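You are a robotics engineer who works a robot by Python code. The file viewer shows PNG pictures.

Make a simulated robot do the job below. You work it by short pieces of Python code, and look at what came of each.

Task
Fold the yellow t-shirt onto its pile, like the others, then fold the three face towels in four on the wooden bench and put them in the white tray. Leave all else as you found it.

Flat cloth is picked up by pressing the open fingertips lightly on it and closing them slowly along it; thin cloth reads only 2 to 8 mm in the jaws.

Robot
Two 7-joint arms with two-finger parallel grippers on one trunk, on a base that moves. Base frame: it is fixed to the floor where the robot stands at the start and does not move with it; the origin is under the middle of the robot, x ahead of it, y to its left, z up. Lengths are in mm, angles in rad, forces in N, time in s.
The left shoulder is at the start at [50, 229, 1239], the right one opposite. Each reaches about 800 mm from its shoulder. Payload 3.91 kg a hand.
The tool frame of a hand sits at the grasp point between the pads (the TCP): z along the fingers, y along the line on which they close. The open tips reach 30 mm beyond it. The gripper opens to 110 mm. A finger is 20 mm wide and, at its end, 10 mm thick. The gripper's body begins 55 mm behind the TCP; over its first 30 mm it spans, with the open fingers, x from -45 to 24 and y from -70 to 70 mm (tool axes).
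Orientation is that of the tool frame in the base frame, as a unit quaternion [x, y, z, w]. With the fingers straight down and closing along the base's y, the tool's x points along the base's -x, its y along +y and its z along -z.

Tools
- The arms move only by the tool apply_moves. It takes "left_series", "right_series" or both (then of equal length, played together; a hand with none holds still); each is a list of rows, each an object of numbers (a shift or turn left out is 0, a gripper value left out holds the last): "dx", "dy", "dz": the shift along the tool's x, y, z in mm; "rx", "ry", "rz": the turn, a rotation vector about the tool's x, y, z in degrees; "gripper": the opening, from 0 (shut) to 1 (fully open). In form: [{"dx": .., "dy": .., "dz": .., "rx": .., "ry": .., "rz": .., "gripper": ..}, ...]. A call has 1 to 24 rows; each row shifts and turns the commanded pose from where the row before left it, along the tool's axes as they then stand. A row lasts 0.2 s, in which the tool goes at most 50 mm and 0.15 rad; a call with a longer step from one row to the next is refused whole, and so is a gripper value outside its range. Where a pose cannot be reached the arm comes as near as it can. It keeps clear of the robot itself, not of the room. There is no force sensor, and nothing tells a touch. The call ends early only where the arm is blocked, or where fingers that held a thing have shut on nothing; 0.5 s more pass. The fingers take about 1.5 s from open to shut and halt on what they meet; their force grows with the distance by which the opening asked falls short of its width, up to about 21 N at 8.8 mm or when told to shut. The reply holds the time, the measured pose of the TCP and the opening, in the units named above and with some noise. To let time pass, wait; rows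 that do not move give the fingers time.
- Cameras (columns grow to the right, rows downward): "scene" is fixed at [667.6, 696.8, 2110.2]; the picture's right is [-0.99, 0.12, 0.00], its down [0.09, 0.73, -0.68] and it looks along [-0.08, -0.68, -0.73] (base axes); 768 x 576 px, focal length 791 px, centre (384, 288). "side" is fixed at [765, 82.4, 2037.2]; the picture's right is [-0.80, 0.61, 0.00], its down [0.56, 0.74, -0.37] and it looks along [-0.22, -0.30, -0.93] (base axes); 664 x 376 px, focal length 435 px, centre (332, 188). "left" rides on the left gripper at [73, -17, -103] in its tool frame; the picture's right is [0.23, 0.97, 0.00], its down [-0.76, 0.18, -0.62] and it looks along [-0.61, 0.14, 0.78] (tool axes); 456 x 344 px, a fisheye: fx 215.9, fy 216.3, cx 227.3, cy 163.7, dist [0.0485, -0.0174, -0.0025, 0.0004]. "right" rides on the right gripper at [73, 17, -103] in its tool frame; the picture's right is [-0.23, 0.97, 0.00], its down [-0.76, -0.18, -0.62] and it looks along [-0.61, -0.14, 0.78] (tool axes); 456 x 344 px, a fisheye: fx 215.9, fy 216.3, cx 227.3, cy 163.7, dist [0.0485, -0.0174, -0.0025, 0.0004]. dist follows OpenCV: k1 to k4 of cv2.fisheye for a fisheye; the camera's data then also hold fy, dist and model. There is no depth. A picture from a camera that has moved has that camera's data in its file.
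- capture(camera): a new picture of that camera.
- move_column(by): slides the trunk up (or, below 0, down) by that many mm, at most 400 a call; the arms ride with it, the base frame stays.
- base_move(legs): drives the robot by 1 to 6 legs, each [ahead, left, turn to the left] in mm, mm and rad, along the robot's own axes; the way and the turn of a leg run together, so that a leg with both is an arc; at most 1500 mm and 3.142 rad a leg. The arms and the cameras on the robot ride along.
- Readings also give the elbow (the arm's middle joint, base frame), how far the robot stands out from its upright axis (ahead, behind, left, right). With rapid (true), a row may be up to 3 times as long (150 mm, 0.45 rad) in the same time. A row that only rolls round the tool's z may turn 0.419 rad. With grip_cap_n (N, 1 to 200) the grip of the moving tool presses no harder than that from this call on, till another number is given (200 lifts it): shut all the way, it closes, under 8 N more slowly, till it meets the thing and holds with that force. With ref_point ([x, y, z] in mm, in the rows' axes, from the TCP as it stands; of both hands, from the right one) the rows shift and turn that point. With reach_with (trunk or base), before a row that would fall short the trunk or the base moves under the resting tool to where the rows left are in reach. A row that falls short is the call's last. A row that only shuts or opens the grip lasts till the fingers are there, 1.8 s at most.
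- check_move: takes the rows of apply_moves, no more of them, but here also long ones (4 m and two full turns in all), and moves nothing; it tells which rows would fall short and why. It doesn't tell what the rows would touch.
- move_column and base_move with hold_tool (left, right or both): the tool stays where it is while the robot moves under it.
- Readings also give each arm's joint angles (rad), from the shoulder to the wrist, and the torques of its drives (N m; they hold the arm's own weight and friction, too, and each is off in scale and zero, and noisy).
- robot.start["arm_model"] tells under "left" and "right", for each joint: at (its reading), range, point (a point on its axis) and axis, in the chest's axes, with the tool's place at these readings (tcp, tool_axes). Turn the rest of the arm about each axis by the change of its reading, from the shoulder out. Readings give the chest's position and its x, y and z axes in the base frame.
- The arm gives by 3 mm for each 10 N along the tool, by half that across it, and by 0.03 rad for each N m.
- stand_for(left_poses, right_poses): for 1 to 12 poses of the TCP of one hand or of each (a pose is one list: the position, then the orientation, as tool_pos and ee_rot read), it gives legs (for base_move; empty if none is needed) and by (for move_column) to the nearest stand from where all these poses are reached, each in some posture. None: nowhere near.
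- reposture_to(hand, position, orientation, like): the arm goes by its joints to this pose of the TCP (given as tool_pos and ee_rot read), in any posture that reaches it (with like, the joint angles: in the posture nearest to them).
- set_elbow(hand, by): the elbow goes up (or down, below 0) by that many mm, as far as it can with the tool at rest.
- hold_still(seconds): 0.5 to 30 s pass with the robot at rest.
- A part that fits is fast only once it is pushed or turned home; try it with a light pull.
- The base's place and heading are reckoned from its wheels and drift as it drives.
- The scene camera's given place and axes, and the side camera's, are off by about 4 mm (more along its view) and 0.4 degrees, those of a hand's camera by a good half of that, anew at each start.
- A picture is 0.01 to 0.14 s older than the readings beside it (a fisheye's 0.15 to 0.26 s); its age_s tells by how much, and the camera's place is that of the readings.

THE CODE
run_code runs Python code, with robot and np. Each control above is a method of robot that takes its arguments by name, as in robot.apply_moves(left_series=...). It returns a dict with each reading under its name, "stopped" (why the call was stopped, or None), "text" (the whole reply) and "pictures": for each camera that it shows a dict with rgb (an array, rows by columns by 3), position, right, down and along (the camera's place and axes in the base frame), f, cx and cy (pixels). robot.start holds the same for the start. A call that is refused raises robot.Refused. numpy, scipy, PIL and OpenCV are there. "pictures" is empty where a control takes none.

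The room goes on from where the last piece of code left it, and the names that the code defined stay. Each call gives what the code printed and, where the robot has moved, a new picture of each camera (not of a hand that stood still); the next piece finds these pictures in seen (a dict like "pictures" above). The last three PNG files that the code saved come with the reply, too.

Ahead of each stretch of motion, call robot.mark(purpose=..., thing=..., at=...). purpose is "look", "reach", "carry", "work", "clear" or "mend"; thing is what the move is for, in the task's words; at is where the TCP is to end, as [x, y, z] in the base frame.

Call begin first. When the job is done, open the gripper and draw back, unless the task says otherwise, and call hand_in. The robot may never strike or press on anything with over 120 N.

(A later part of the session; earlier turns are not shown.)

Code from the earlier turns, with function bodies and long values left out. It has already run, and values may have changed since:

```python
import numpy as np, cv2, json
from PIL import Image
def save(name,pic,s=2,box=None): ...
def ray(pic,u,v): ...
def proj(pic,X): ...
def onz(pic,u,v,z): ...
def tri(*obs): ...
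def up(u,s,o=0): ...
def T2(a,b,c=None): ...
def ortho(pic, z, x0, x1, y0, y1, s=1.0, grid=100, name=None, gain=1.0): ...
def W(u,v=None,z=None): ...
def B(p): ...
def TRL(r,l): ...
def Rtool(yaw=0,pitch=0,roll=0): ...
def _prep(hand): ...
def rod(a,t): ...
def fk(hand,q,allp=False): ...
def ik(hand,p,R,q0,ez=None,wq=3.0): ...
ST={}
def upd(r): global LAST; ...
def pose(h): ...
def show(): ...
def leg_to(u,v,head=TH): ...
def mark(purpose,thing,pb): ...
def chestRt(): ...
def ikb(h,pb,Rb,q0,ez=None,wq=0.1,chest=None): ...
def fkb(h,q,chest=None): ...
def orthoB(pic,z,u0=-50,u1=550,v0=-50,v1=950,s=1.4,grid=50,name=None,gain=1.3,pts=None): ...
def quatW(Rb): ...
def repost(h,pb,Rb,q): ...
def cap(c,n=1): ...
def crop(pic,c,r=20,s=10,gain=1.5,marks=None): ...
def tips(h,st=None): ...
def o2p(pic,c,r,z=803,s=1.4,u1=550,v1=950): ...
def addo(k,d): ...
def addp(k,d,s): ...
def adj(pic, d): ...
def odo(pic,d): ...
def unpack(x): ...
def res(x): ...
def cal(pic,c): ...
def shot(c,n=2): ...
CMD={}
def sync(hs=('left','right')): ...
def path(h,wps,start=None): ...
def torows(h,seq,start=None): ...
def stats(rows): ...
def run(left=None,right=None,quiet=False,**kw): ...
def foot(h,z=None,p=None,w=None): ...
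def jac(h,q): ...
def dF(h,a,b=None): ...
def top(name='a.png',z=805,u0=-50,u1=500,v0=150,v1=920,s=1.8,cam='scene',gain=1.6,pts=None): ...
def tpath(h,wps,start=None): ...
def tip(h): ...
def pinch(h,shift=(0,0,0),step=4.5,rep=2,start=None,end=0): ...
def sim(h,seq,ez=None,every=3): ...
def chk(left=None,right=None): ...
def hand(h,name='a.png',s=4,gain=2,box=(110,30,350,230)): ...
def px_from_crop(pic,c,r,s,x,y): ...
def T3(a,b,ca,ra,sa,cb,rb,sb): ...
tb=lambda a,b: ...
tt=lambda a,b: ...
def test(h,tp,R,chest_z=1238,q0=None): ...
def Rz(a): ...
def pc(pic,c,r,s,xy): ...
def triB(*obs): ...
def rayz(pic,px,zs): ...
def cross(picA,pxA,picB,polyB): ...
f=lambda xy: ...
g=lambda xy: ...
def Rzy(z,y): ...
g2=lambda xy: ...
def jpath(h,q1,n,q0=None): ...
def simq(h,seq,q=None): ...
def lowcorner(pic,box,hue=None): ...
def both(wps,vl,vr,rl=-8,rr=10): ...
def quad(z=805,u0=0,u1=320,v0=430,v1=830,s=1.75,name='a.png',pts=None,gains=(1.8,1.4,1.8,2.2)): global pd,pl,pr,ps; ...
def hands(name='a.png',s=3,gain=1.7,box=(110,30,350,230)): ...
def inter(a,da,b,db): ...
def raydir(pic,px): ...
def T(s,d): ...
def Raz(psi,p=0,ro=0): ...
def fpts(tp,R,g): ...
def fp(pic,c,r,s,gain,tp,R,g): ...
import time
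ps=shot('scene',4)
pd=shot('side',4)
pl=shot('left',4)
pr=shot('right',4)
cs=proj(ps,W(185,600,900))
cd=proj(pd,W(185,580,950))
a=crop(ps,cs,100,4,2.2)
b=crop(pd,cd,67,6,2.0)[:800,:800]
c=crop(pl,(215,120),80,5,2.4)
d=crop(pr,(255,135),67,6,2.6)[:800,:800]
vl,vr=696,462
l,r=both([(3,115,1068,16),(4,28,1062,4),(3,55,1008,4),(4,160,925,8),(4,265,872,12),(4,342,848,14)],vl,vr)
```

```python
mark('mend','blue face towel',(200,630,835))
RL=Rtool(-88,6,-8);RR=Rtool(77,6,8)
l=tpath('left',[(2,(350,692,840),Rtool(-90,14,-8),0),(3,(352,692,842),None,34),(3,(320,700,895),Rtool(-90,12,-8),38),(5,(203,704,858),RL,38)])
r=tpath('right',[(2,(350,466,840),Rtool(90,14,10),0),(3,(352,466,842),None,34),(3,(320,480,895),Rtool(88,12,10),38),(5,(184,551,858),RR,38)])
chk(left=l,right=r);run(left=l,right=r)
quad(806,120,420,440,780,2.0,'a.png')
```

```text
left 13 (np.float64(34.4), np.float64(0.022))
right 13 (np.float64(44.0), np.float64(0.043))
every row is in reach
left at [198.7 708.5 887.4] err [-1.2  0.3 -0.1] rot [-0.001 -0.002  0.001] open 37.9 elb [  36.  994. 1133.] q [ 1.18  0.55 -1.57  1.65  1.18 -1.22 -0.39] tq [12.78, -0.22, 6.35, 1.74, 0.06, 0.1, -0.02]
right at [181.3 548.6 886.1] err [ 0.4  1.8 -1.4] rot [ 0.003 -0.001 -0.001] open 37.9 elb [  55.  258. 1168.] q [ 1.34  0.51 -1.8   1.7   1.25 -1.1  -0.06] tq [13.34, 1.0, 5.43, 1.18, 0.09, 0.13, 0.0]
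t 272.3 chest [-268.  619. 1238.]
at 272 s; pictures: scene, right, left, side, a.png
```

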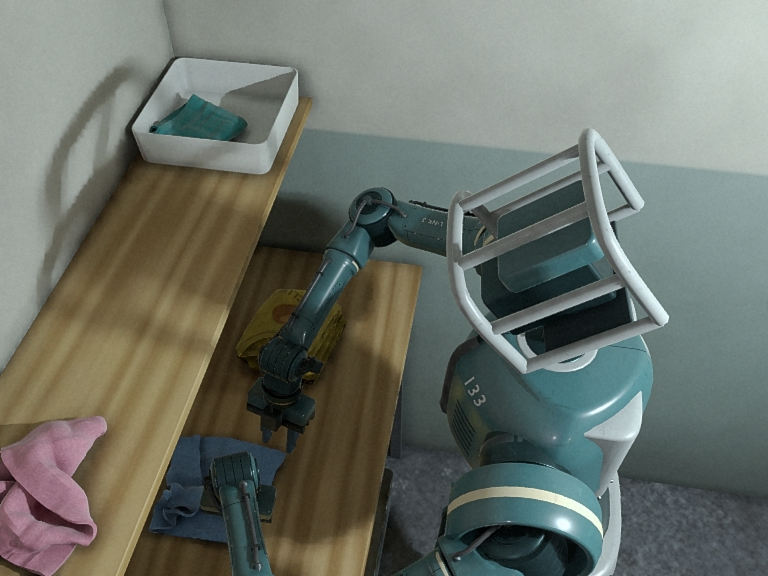

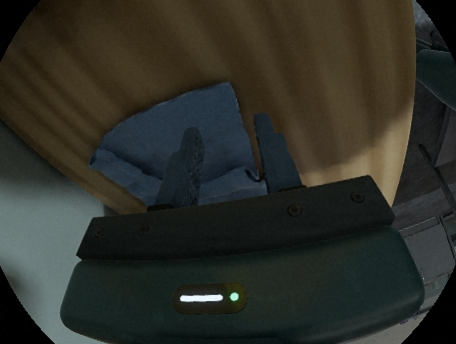

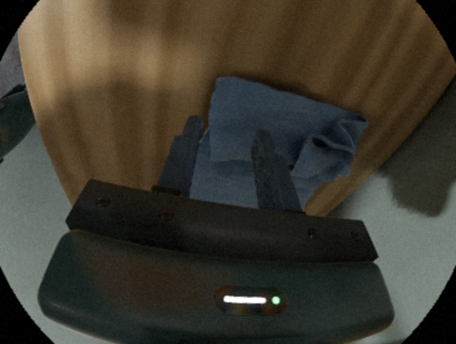

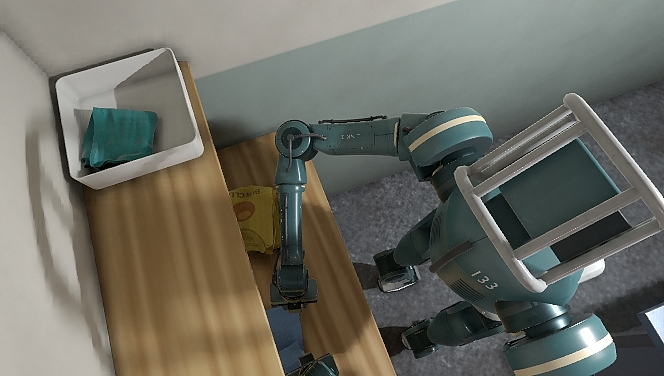

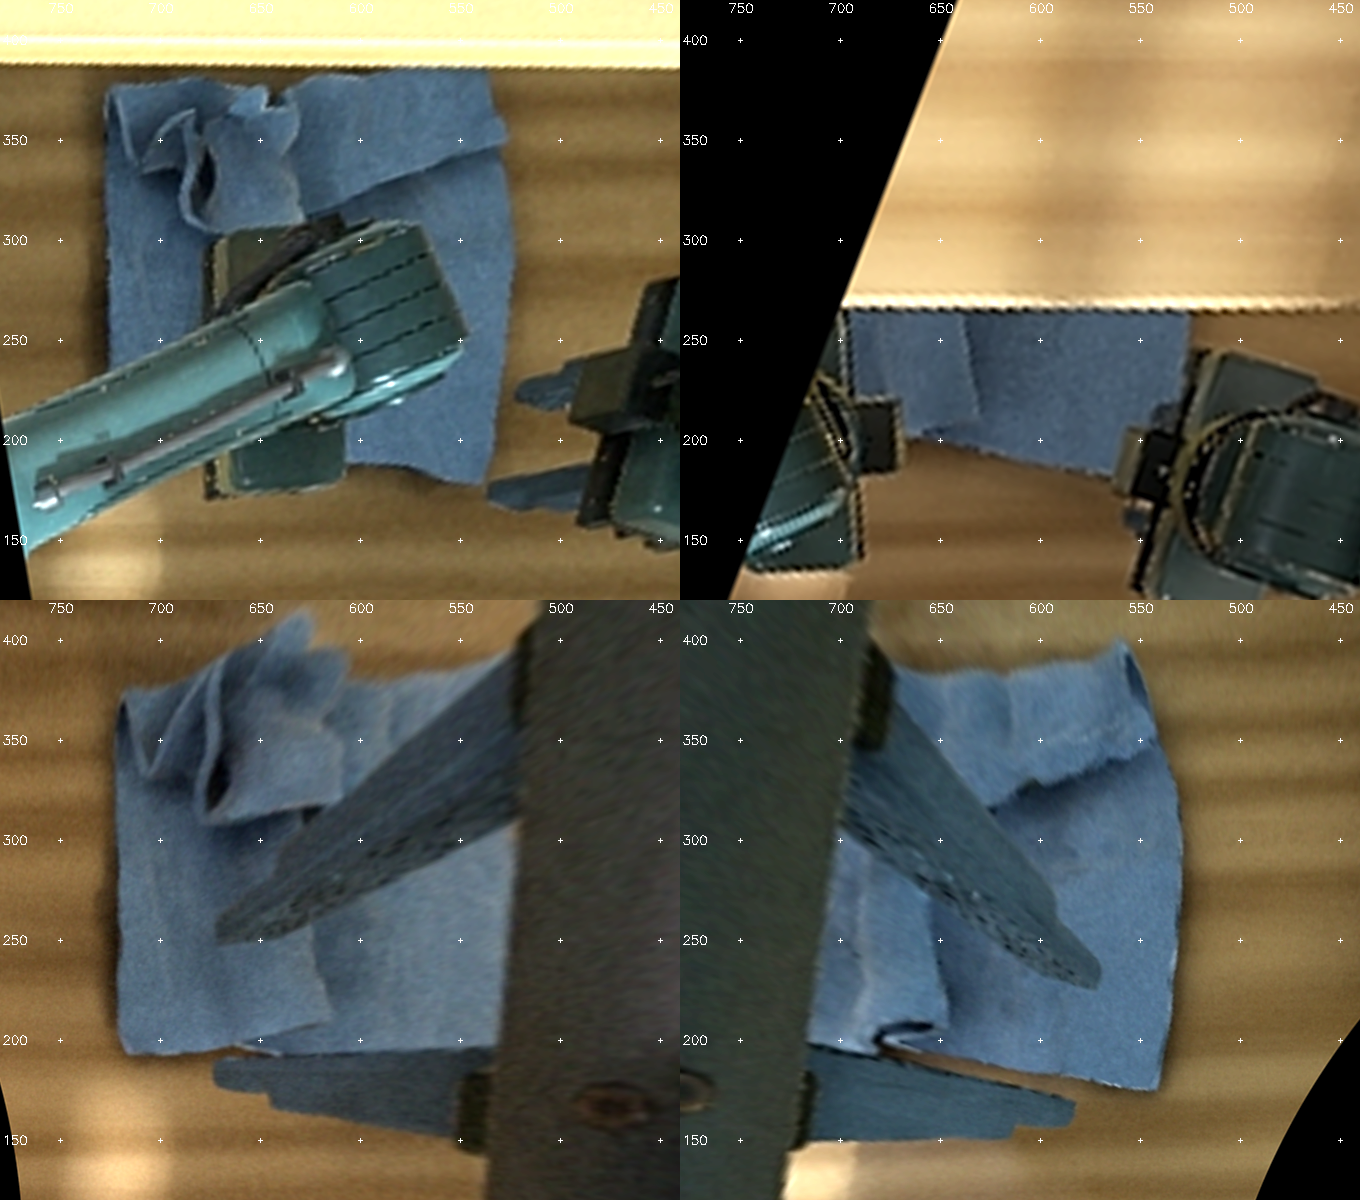

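```python
mark('reach','blue face towel',(205,708,833))
A0=dict(ST)
RL=Rtool(-89,5,-6);RR=Rtool(80,5,6)
l=tpath('left',[(3,(208.5,705.5,812),RL,38),(2,(208.5,705.5,800),RL,38)])
r=tpath('right',[(3,(189.5,549,812),RR,38),(2,(189.5,549,800),RR,38)])
run(left=l,right=r);print(dF('left',A0),dF('right',A0))
hands('a.png',gain=2.4)
```

```text
left at [205.3 708.7 832. ] err [-0.6  0.1  2.3] rot [-0.003 -0.002  0.005] open 37.9 elb [  36.  972. 1109.] q [ 1.1   0.47 -1.61  1.48  1.14 -1.16 -0.46] tq [11.19, -0.92, 5.06, 1.74, 0.08, 0.37, 0.01]
right at [187.9 547.2 832.4] err [1.  1.3 2.7] rot [ 0.001 -0.005  0.003] open 38.2 elb [  55.  278. 1141.] q [ 1.25  0.44 -1.83  1.54  1.22 -1.04 -0.17] tq [9.44, -0.29, 3.02, 0.62, 0.01, 0.27, 0.02]
t 273.5 chest [-269.  620. 1238.]
[-0.2  1.7  4.4] [-1.6 -3.7 11.4]
at 273 s; pictures: scene, right, left, side, a.png
```

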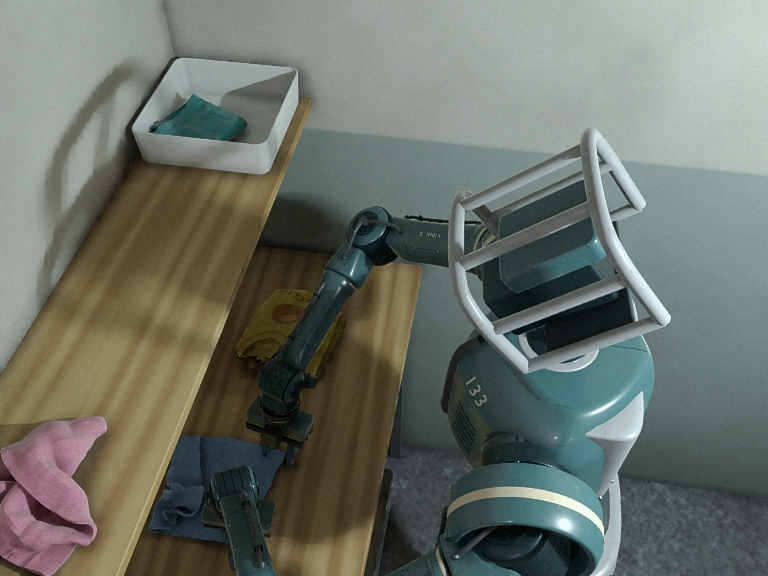

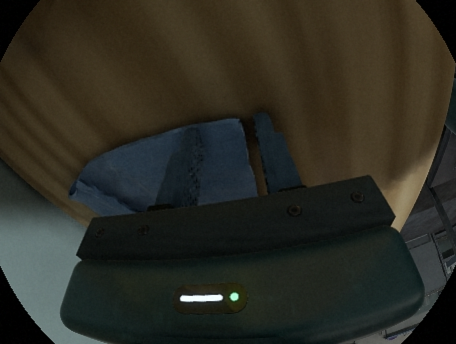

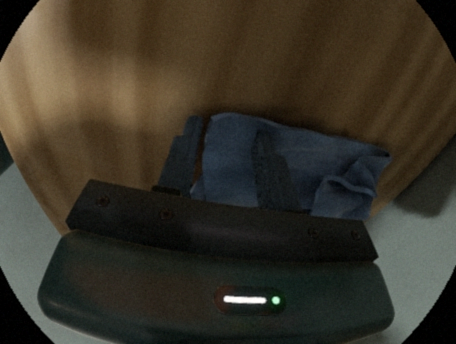

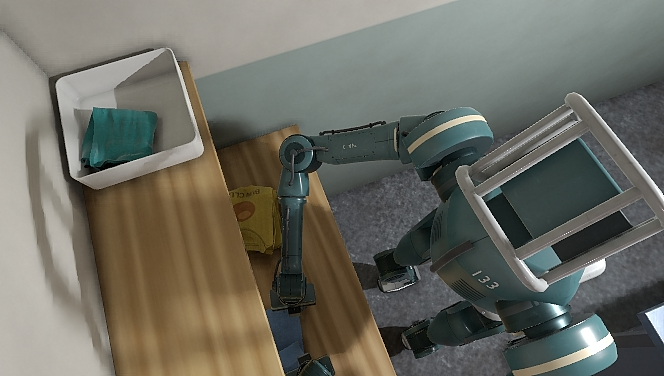

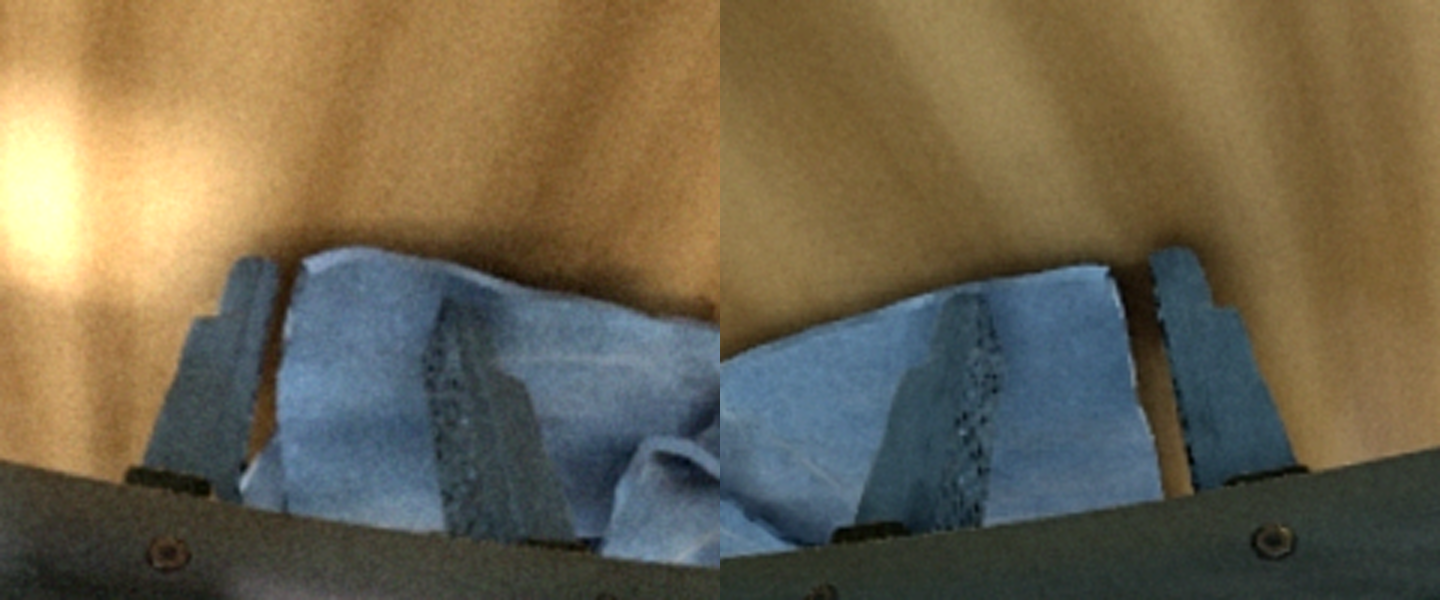

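```python
l=tpath('left',[(1,(208.5,705.5,798),RL,38)]);l+=pinch('left',(3,0,0.5),step=6,rep=2,start=l[-1])
r=[list(CMD['right'])]+pinch('right',(3,0,0),step=6,rep=2)
run(left=l,right=r)
hands('a.png',gain=2.4)
```

```text
STOPPED: stopped in row 6 (left hand): the held thing left the tool; the commanded pose is now the measured one 
 time_s: 276.0
left_tool_pos: [828.0, 62.8, 831.5]
left_ee_rot: [0.794, 0.604, -0.013, 0.066]
left_opening: 18.0
left_joint angles: [1.105, 0.464, -1.607, 1.473, 1.134, -1.166, -0.464]
left_joint torques: [11.7, 0.17, 5.18, 2.29, 0.0, 0.18, 0.08]
left_elbow: [741.1, 363.0, 1109.0]
right_tool_pos: [765.7, -86.0, 832.9]
right_ee_rot: [-0.521, 0.85, -0.002, 0.071]
right_opening: 19.0
right_joint angles: [1.25, 0.433, -1.833, 1.536, 1.21, -1.047, -0.162]
right_joint torques: [11.7, 0.84, 4.43, 1.8, 0.03, 0.1, 0.08]
right_elbow: [559.0, -305.0, 1140.8]
left joints allow a turn about the tool's z of: [2.618, -4.189]
right joints allow a turn about the tool's z of: [4.014, -2.793]
trunk travel left (down, up): [-458.0, 45.0]
robot x, y, heading: [347.4, 114.1, -0.291]
stands out: [530.0, 300.0, 410.0, 410.0]
chest position: [347.5, 115.7, 1237.4]
chest axes: [[0.9577, -0.2877, 0.0004], [0.2877, 0.9577, 0.0], [-0.0004, 0.0002, 1.0]]
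stopped in row 6 (left hand): the held thing left the tool; the commanded pose is now the measured one
at 276 s; pictures: scene, right, left, side, a.png
```

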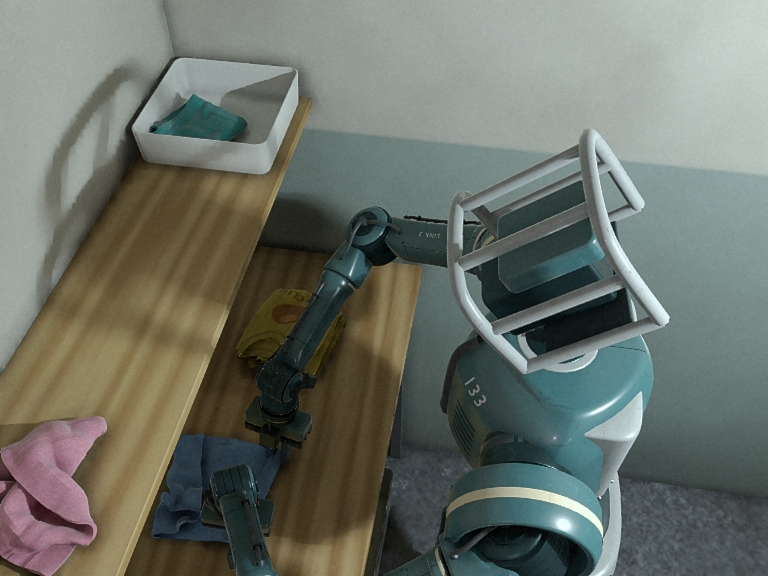

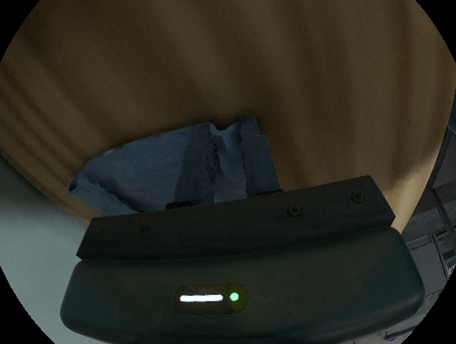

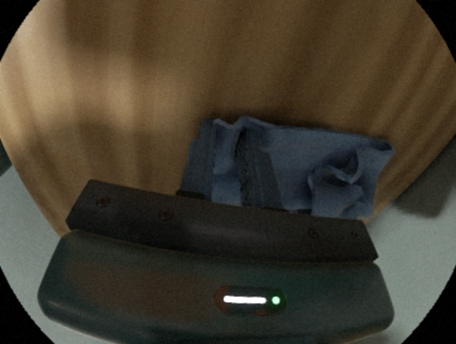

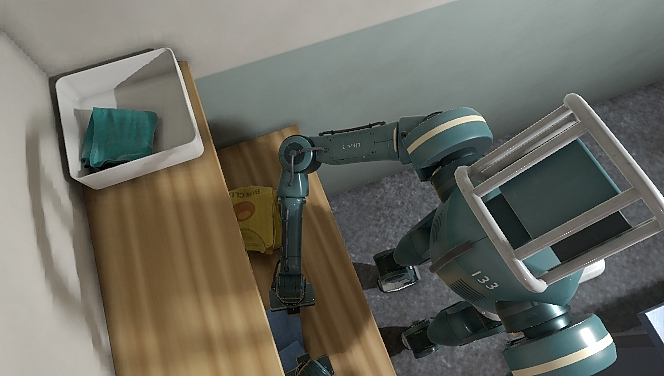

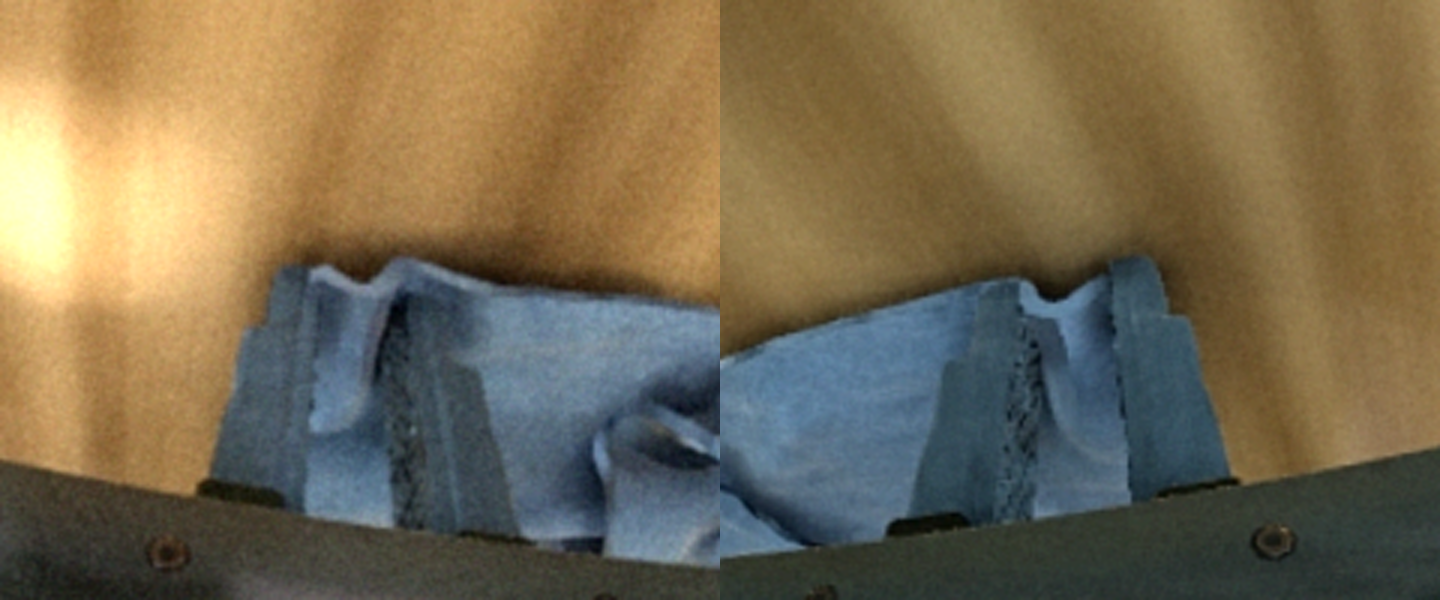

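```python
l=tpath('left',[(1,(210,705.5,799),RL,18)]);l+=pinch('left',(1,0,0.5),step=6,rep=2,start=l[-1])
r=tpath('right',[(1,(191,549,800),RR,19)]);r+=pinch('right',(1,0,0),step=6,rep=2,start=r[-1])
run(left=l,right=r)
hands('a.png',gain=2.4)
```

```text
left at [209.1 708.5 831.4] err [ 0.7 -0.2  2.2] rot [0.003 0.003 0.001] open 8.2 elb [  37.  969. 1109.] q [ 1.1   0.46 -1.6   1.46  1.14 -1.16 -0.48] tq [10.45, -0.26, 4.13, 1.66, 0.14, 0.17, 0.06]
right at [190.7 545.6 832.6] err [ 1.4 -0.3  2.9] rot [-0.003 -0.003 -0.   ] open 7.7 elb [  55.  278. 1141.] q [ 1.25  0.44 -1.83  1.53  1.22 -1.05 -0.18] tq [8.95, 0.39, 2.27, 1.7, 0.54, -0.19, 0.07]
t 283.5 chest [-269.  620. 1238.]
at 284 s; pictures: scene, right, left, side, a.png
```

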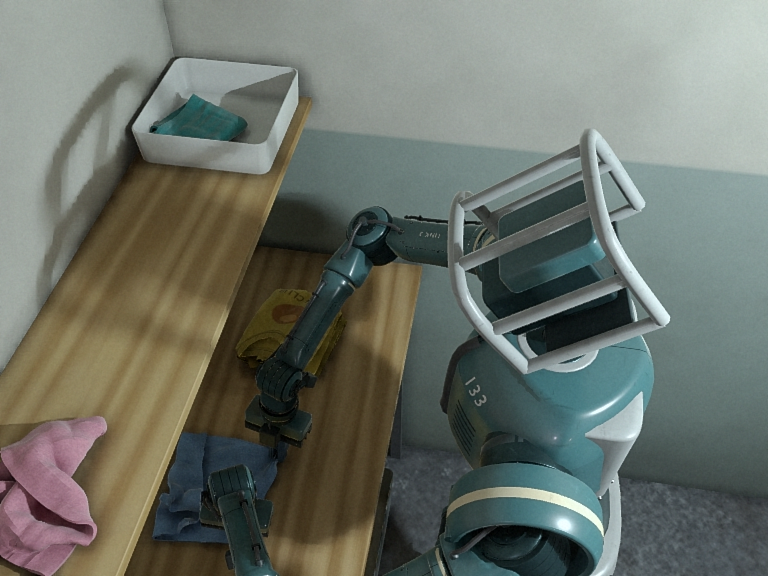

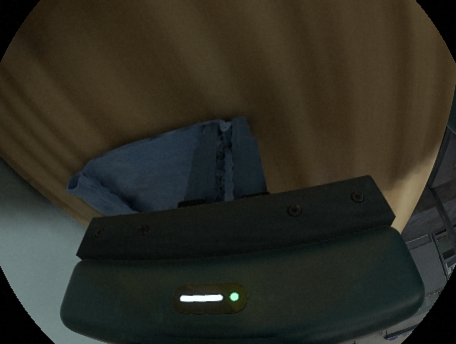

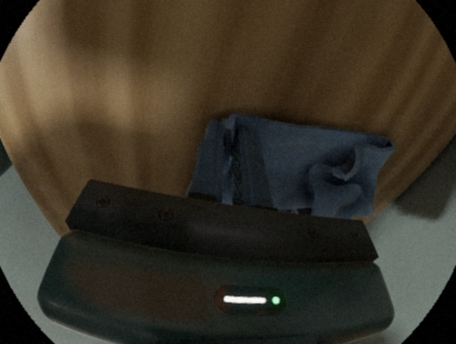

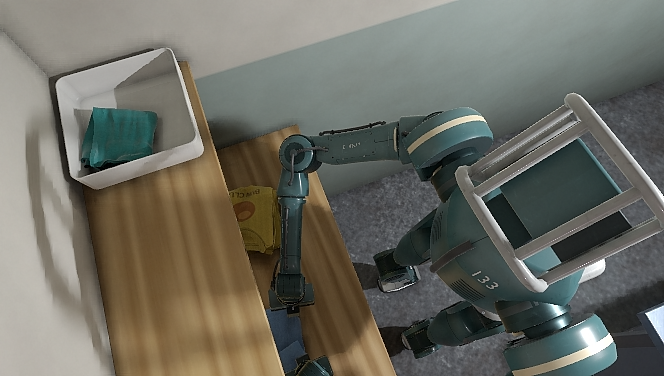

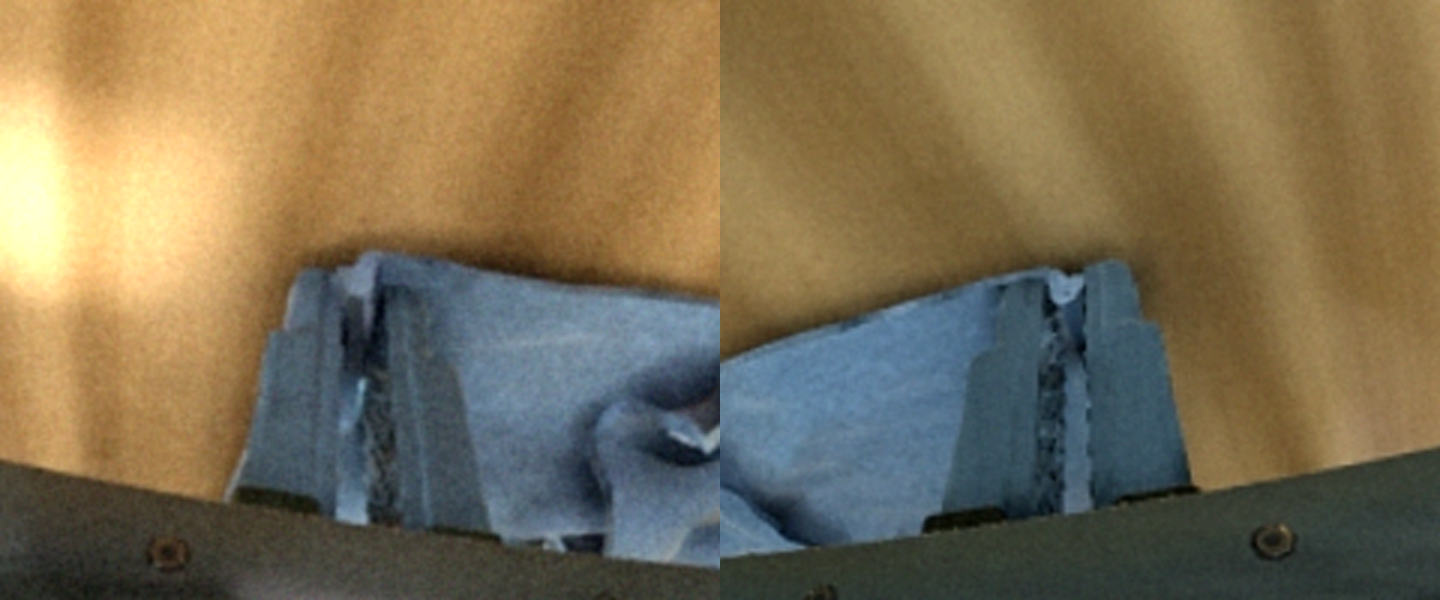

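```python
mark('work','blue face towel',(62,580,1115))
vl,vr=702,464
l=tpath('left',[(3,(180,704,870),RL,0),(5,(112,vl,990),Rtool(-90,6,-8),0),(4,(62,vl,1088),Rtool(-90,5,-8),0)])
r=tpath('right',[(3,(170,522,870),Rtool(84,5,8),0),(5,(112,vr+4,990),Rtool(90,6,8),0),(4,(62,vr,1088),Rtool(90,5,8),0)])
chk(left=l,right=r);run(left=l,right=r)
time.sleep(1.5)
ps=shot('scene',1);pd=shot('side',1);pl=shot('left',1);pr=shot('right',1)
print(tip('left'),tip('right'))
a=crop(ps,proj(ps,W(62,580,980)),100,4,1.6);b=crop(pd,proj(pd,W(62,580,1030)),100,4,1.4)
c=crop(pl,(228,110),100,4,1.6);d=crop(pr,(228,110),100,4,1.8)
Image.fromarray(np.vstack([np.hstack([a,b]),np.hstack([c,d])])).save('a.png')
```

```text
left 12 (np.float64(28.0), np.float64(0.008))
right 12 (np.float64(30.0), np.float64(0.025))
every row is in reach
left at [  59.7  706.8 1116.8] err [ 0.3  0.7 -0.8] rot [0.001 0.001 0.001] open 6.7 elb [  38. 1025. 1231.] q [ 1.52  0.66 -1.26  2.27  1.63 -1.67  0.04] tq [9.96, -0.63, 5.25, -0.88, -0.13, 0.22, -0.01]
right at [  60.9  458.8 1117.2] err [ 1.5 -1.1 -0.4] rot [ 0.004  0.001 -0.004] open 4.3 elb [ -35.  143. 1279.] q [ 1.8   0.99 -1.54  2.34  1.76 -1.48 -0.19] tq [8.33, -1.27, 4.4, -1.32, -0.02, 0.14, -0.07]
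t 286.5 chest [-268.  620. 1236.]
[  62.2  702.7 1087.2] [  63.5  463.  1087.6]
at 289 s; pictures: scene, right, left, side, a.png
```

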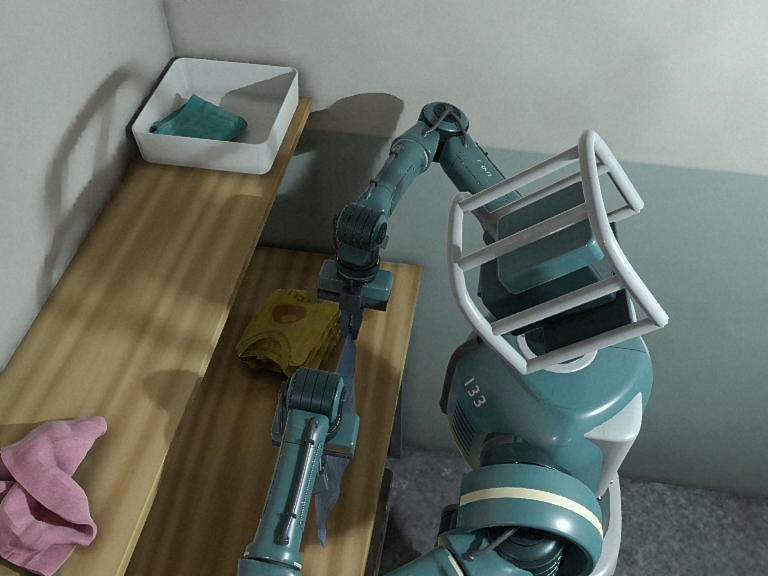

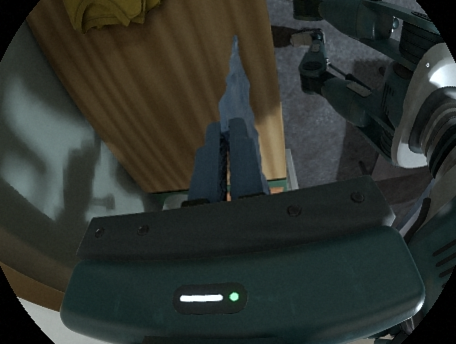

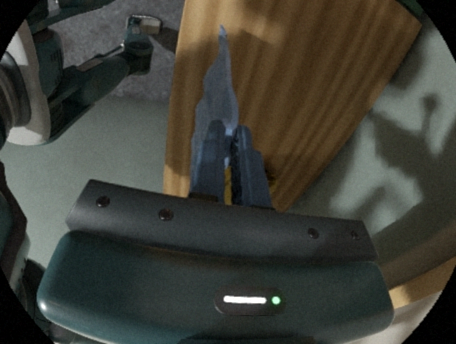

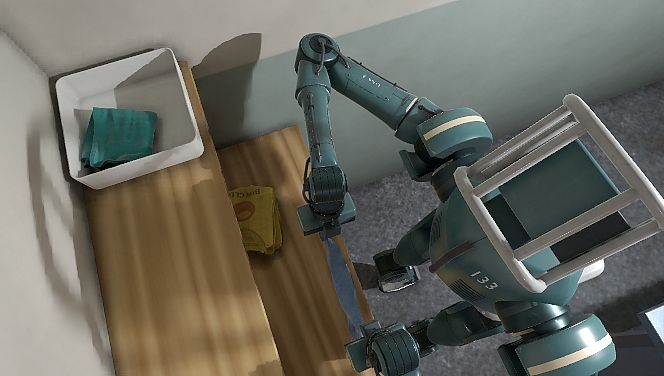

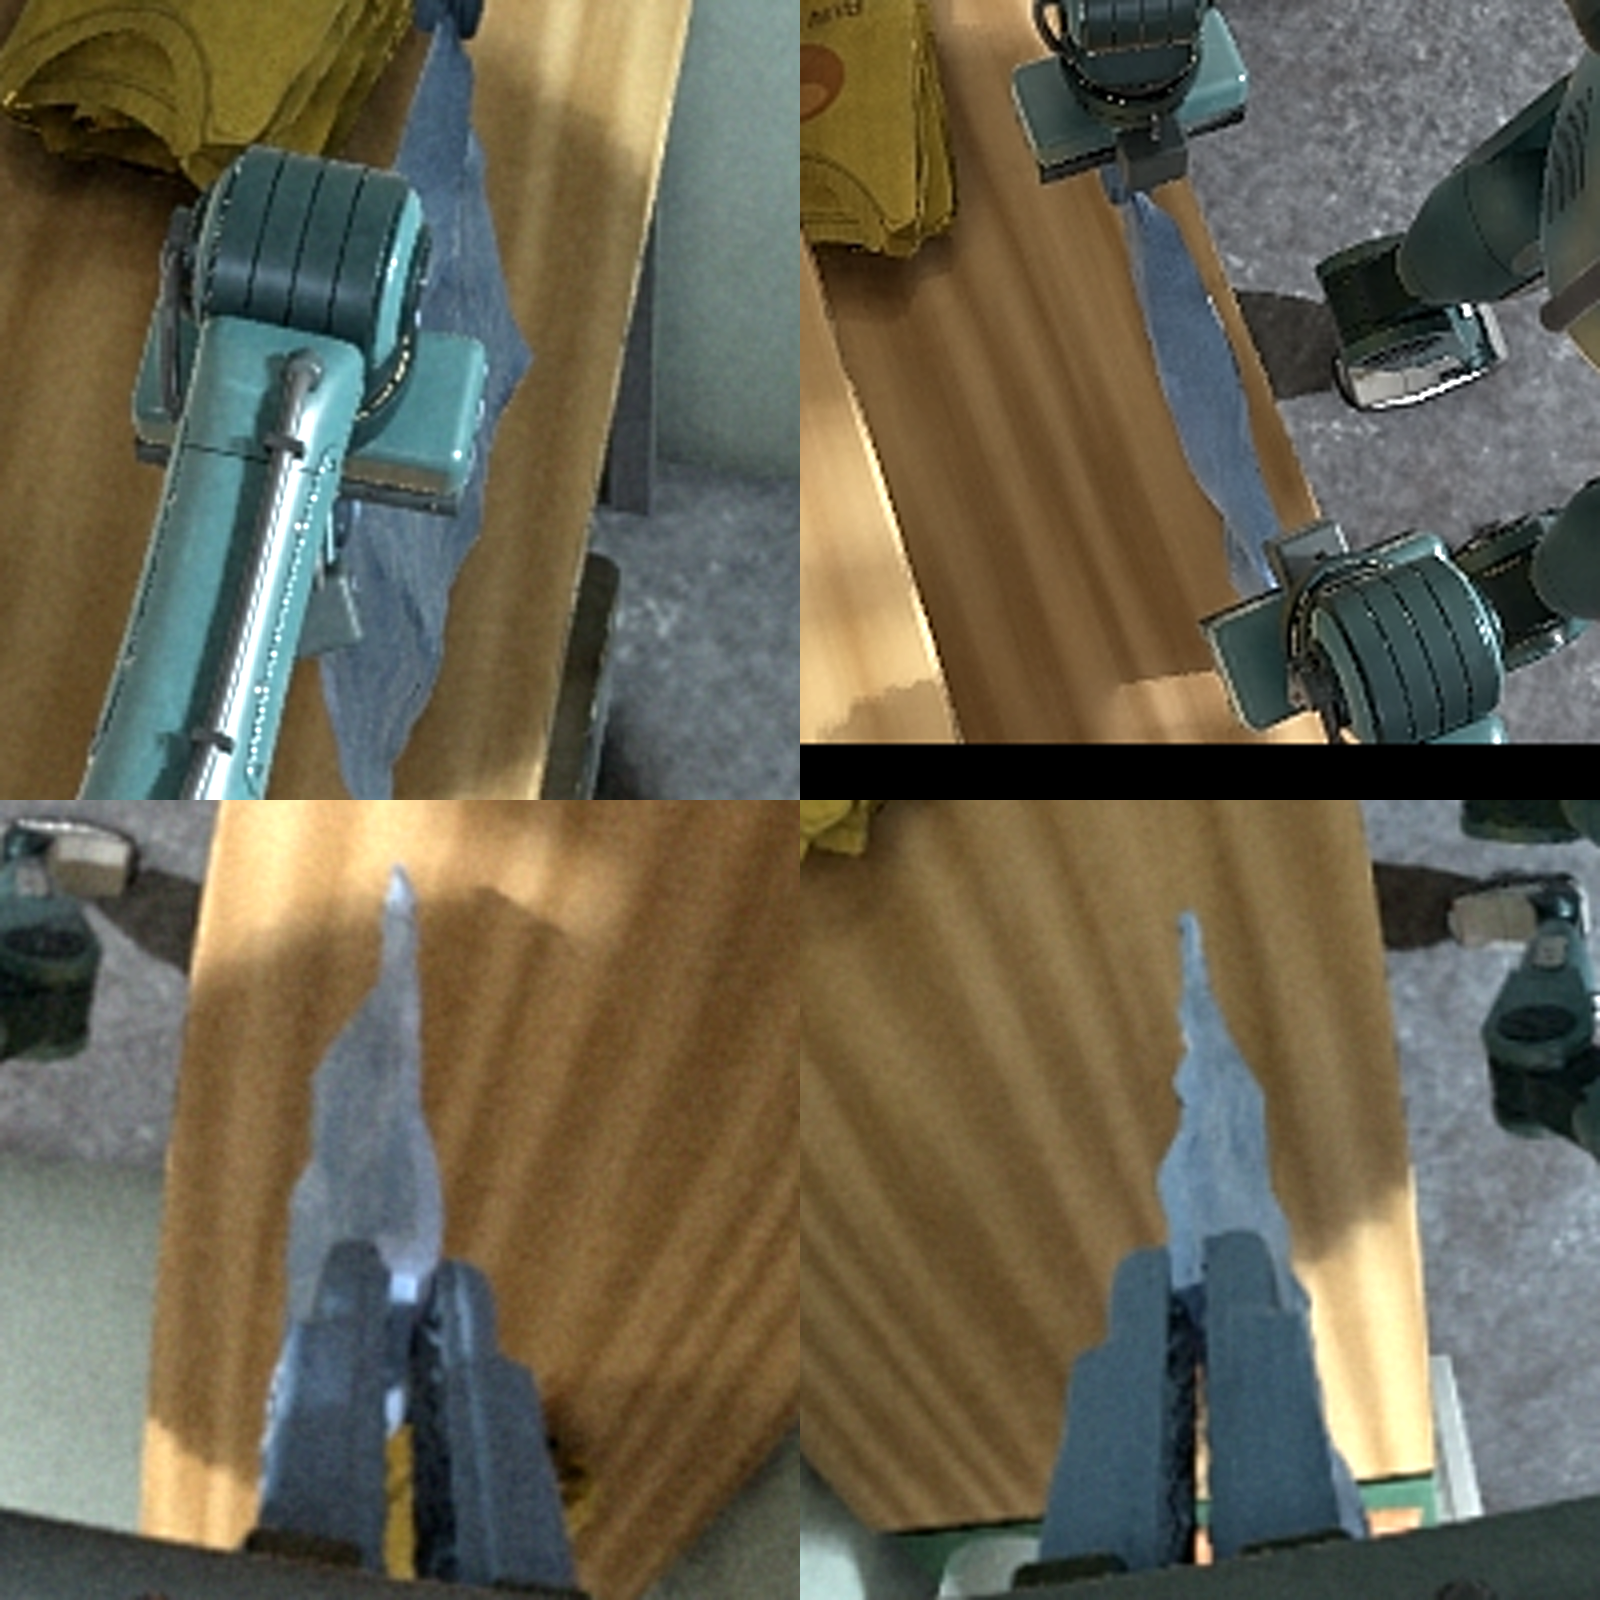

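```python
cs=proj(ps,W(62,580,980))
print('BR',triB(pc(ps,cs,100,4,(532,355)),pc(pr,(228,110),100,4,(386,112))))
print('BL',triB((ps,323,547),pc(pl,(228,110),100,4,(398,63))))
Image.fromarray(crop(ps,(330,520),40,10,1.8,[(323,547)])).save('a.png')
```

```text
BR (array([ 52.4, 458.2, 840.9]), [21.4, 21.4])
BL (array([ 65.6, 728. , 856.3]), [3.1, 3.1])
at 289 s; pictures: a.png
```

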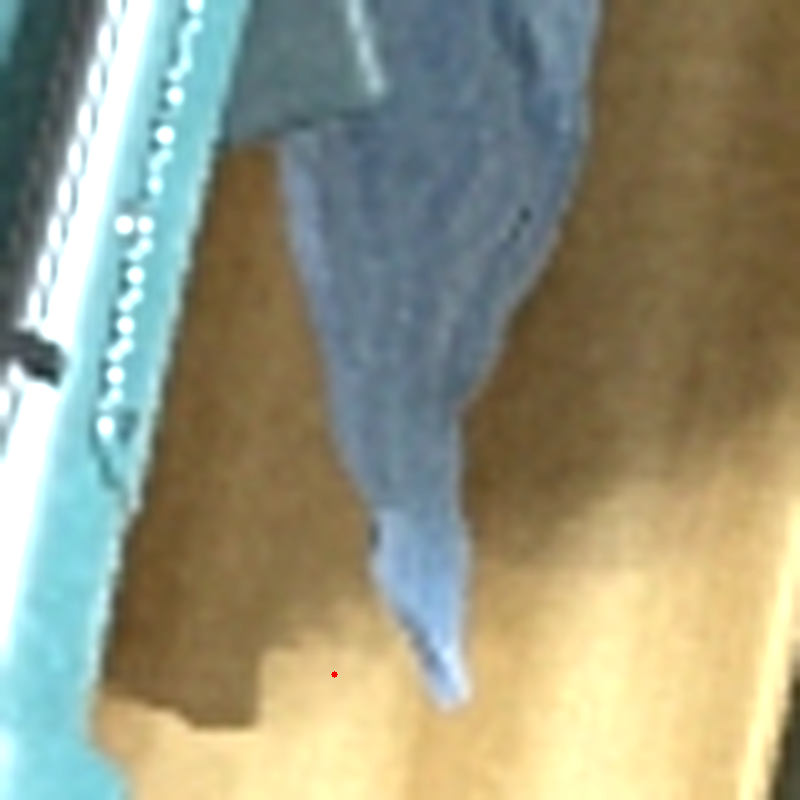

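```python
mark('work','blue face towel',(208,580,960))
vl,vr=703,461
l,r=both([(3,76,1046,10),(3,128,1024,20),(4,192,980,31),(3,226,936,38)],vl,vr,rl=-8,rr=8)
chk(left=l,right=r);run(left=l,right=r)
quad(805,20,300,420,750,2.0,'a.png')
```

```text
left 13 (np.float64(19.3), np.float64(0.058))
right 13 (np.float64(19.3), np.float64(0.058))
every row is in reach
left at [207.6 706.9 957.9] err [ 0.1  0.6 -1.5] rot [ 0.002  0.007 -0.004] open 6.7 elb [  27. 1018. 1150.] q [ 1.24  0.64 -1.64  2.03  0.55 -1.27  0.03] tq [12.0, 0.85, 6.37, 2.28, -0.51, 0.07, 0.01]
right at [207.7 457.5 958.1] err [ 0.2 -0.2 -1.3] rot [ 0.001  0.003 -0.001] open 4.3 elb [  -8.  166. 1191.] q [ 1.38  0.87 -1.81  2.1   0.57 -1.08  0.03] tq [10.55, 0.85, 5.46, 1.83, -0.64, -0.01, 0.07]
t 292.4 chest [-268.  619. 1237.]
at 293 s; pictures: scene, right, left, side, a.png
```

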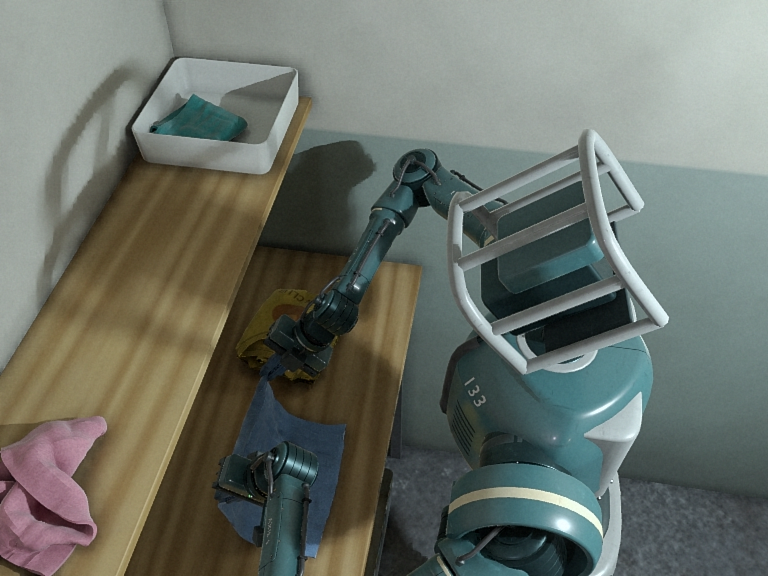

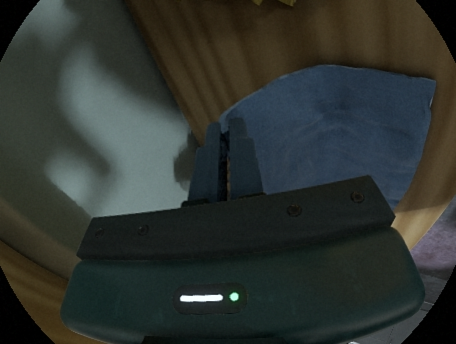

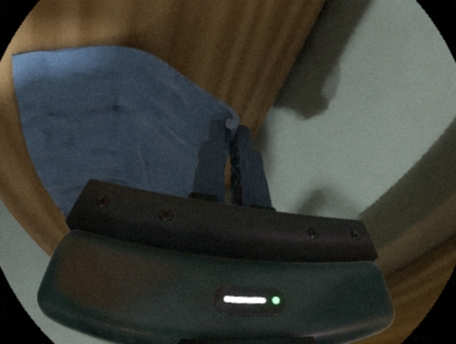

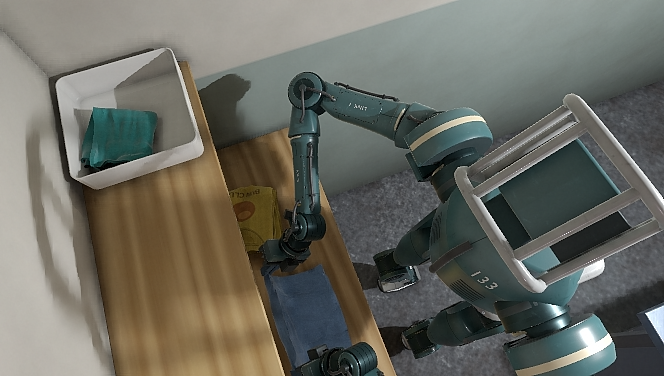

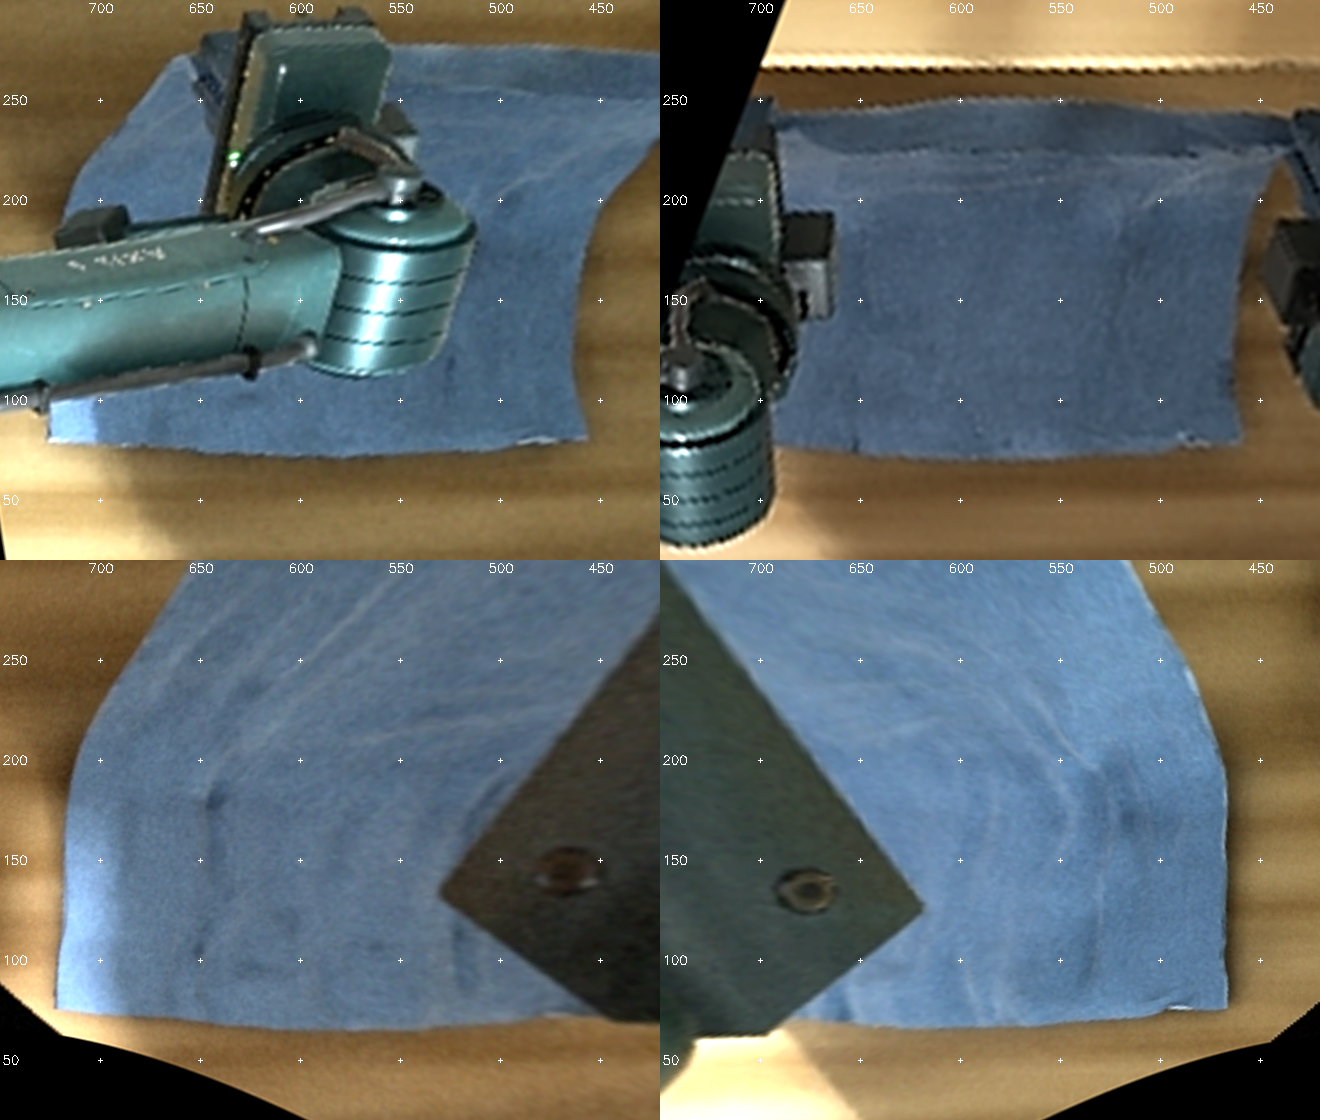

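```python
mark('work','blue face towel',(80,590,842))
vl,vr=710,467
l,r=both([(3,202,906,42),(3,154,862,47),(4,104,824,50)],vl,vr,rl=-8,rr=8)
chk(left=l,right=r);run(left=l,right=r)
quad(808,20,260,420,750,2.0,'a.png')
hands('b.png',gain=2.0,box=(70,10,390,230),s=2.6)
```

```text
left 10 (np.float64(24.6), np.float64(0.029))
right 10 (np.float64(24.6), np.float64(0.029))
every row is in reach
left at [ 80.3 712.6 842. ] err [-0.8 -0.1 -1.1] rot [ 0.003  0.001 -0.001] open 6.7 elb [ -31. 1015. 1054.] q [ 0.82  0.62 -1.91  2.11 -0.28 -1.44  0.4 ] tq [7.78, 0.48, 4.03, 4.09, -0.64, -0.15, 0.01]
right at [ 80.1 463.6 842.3] err [-0.9 -0.7 -0.8] rot [0.003 0.005 0.002] open 4.3 elb [ -50.  174. 1091.] q [ 0.89  0.83 -2.    2.18 -0.34 -1.31  0.47] tq [6.98, 2.83, 3.02, 4.21, -0.77, -0.38, 0.06]
t 295.2 chest [-268.  619. 1238.]
at 295 s; pictures: scene, right, left, side, a.png, b.png
```

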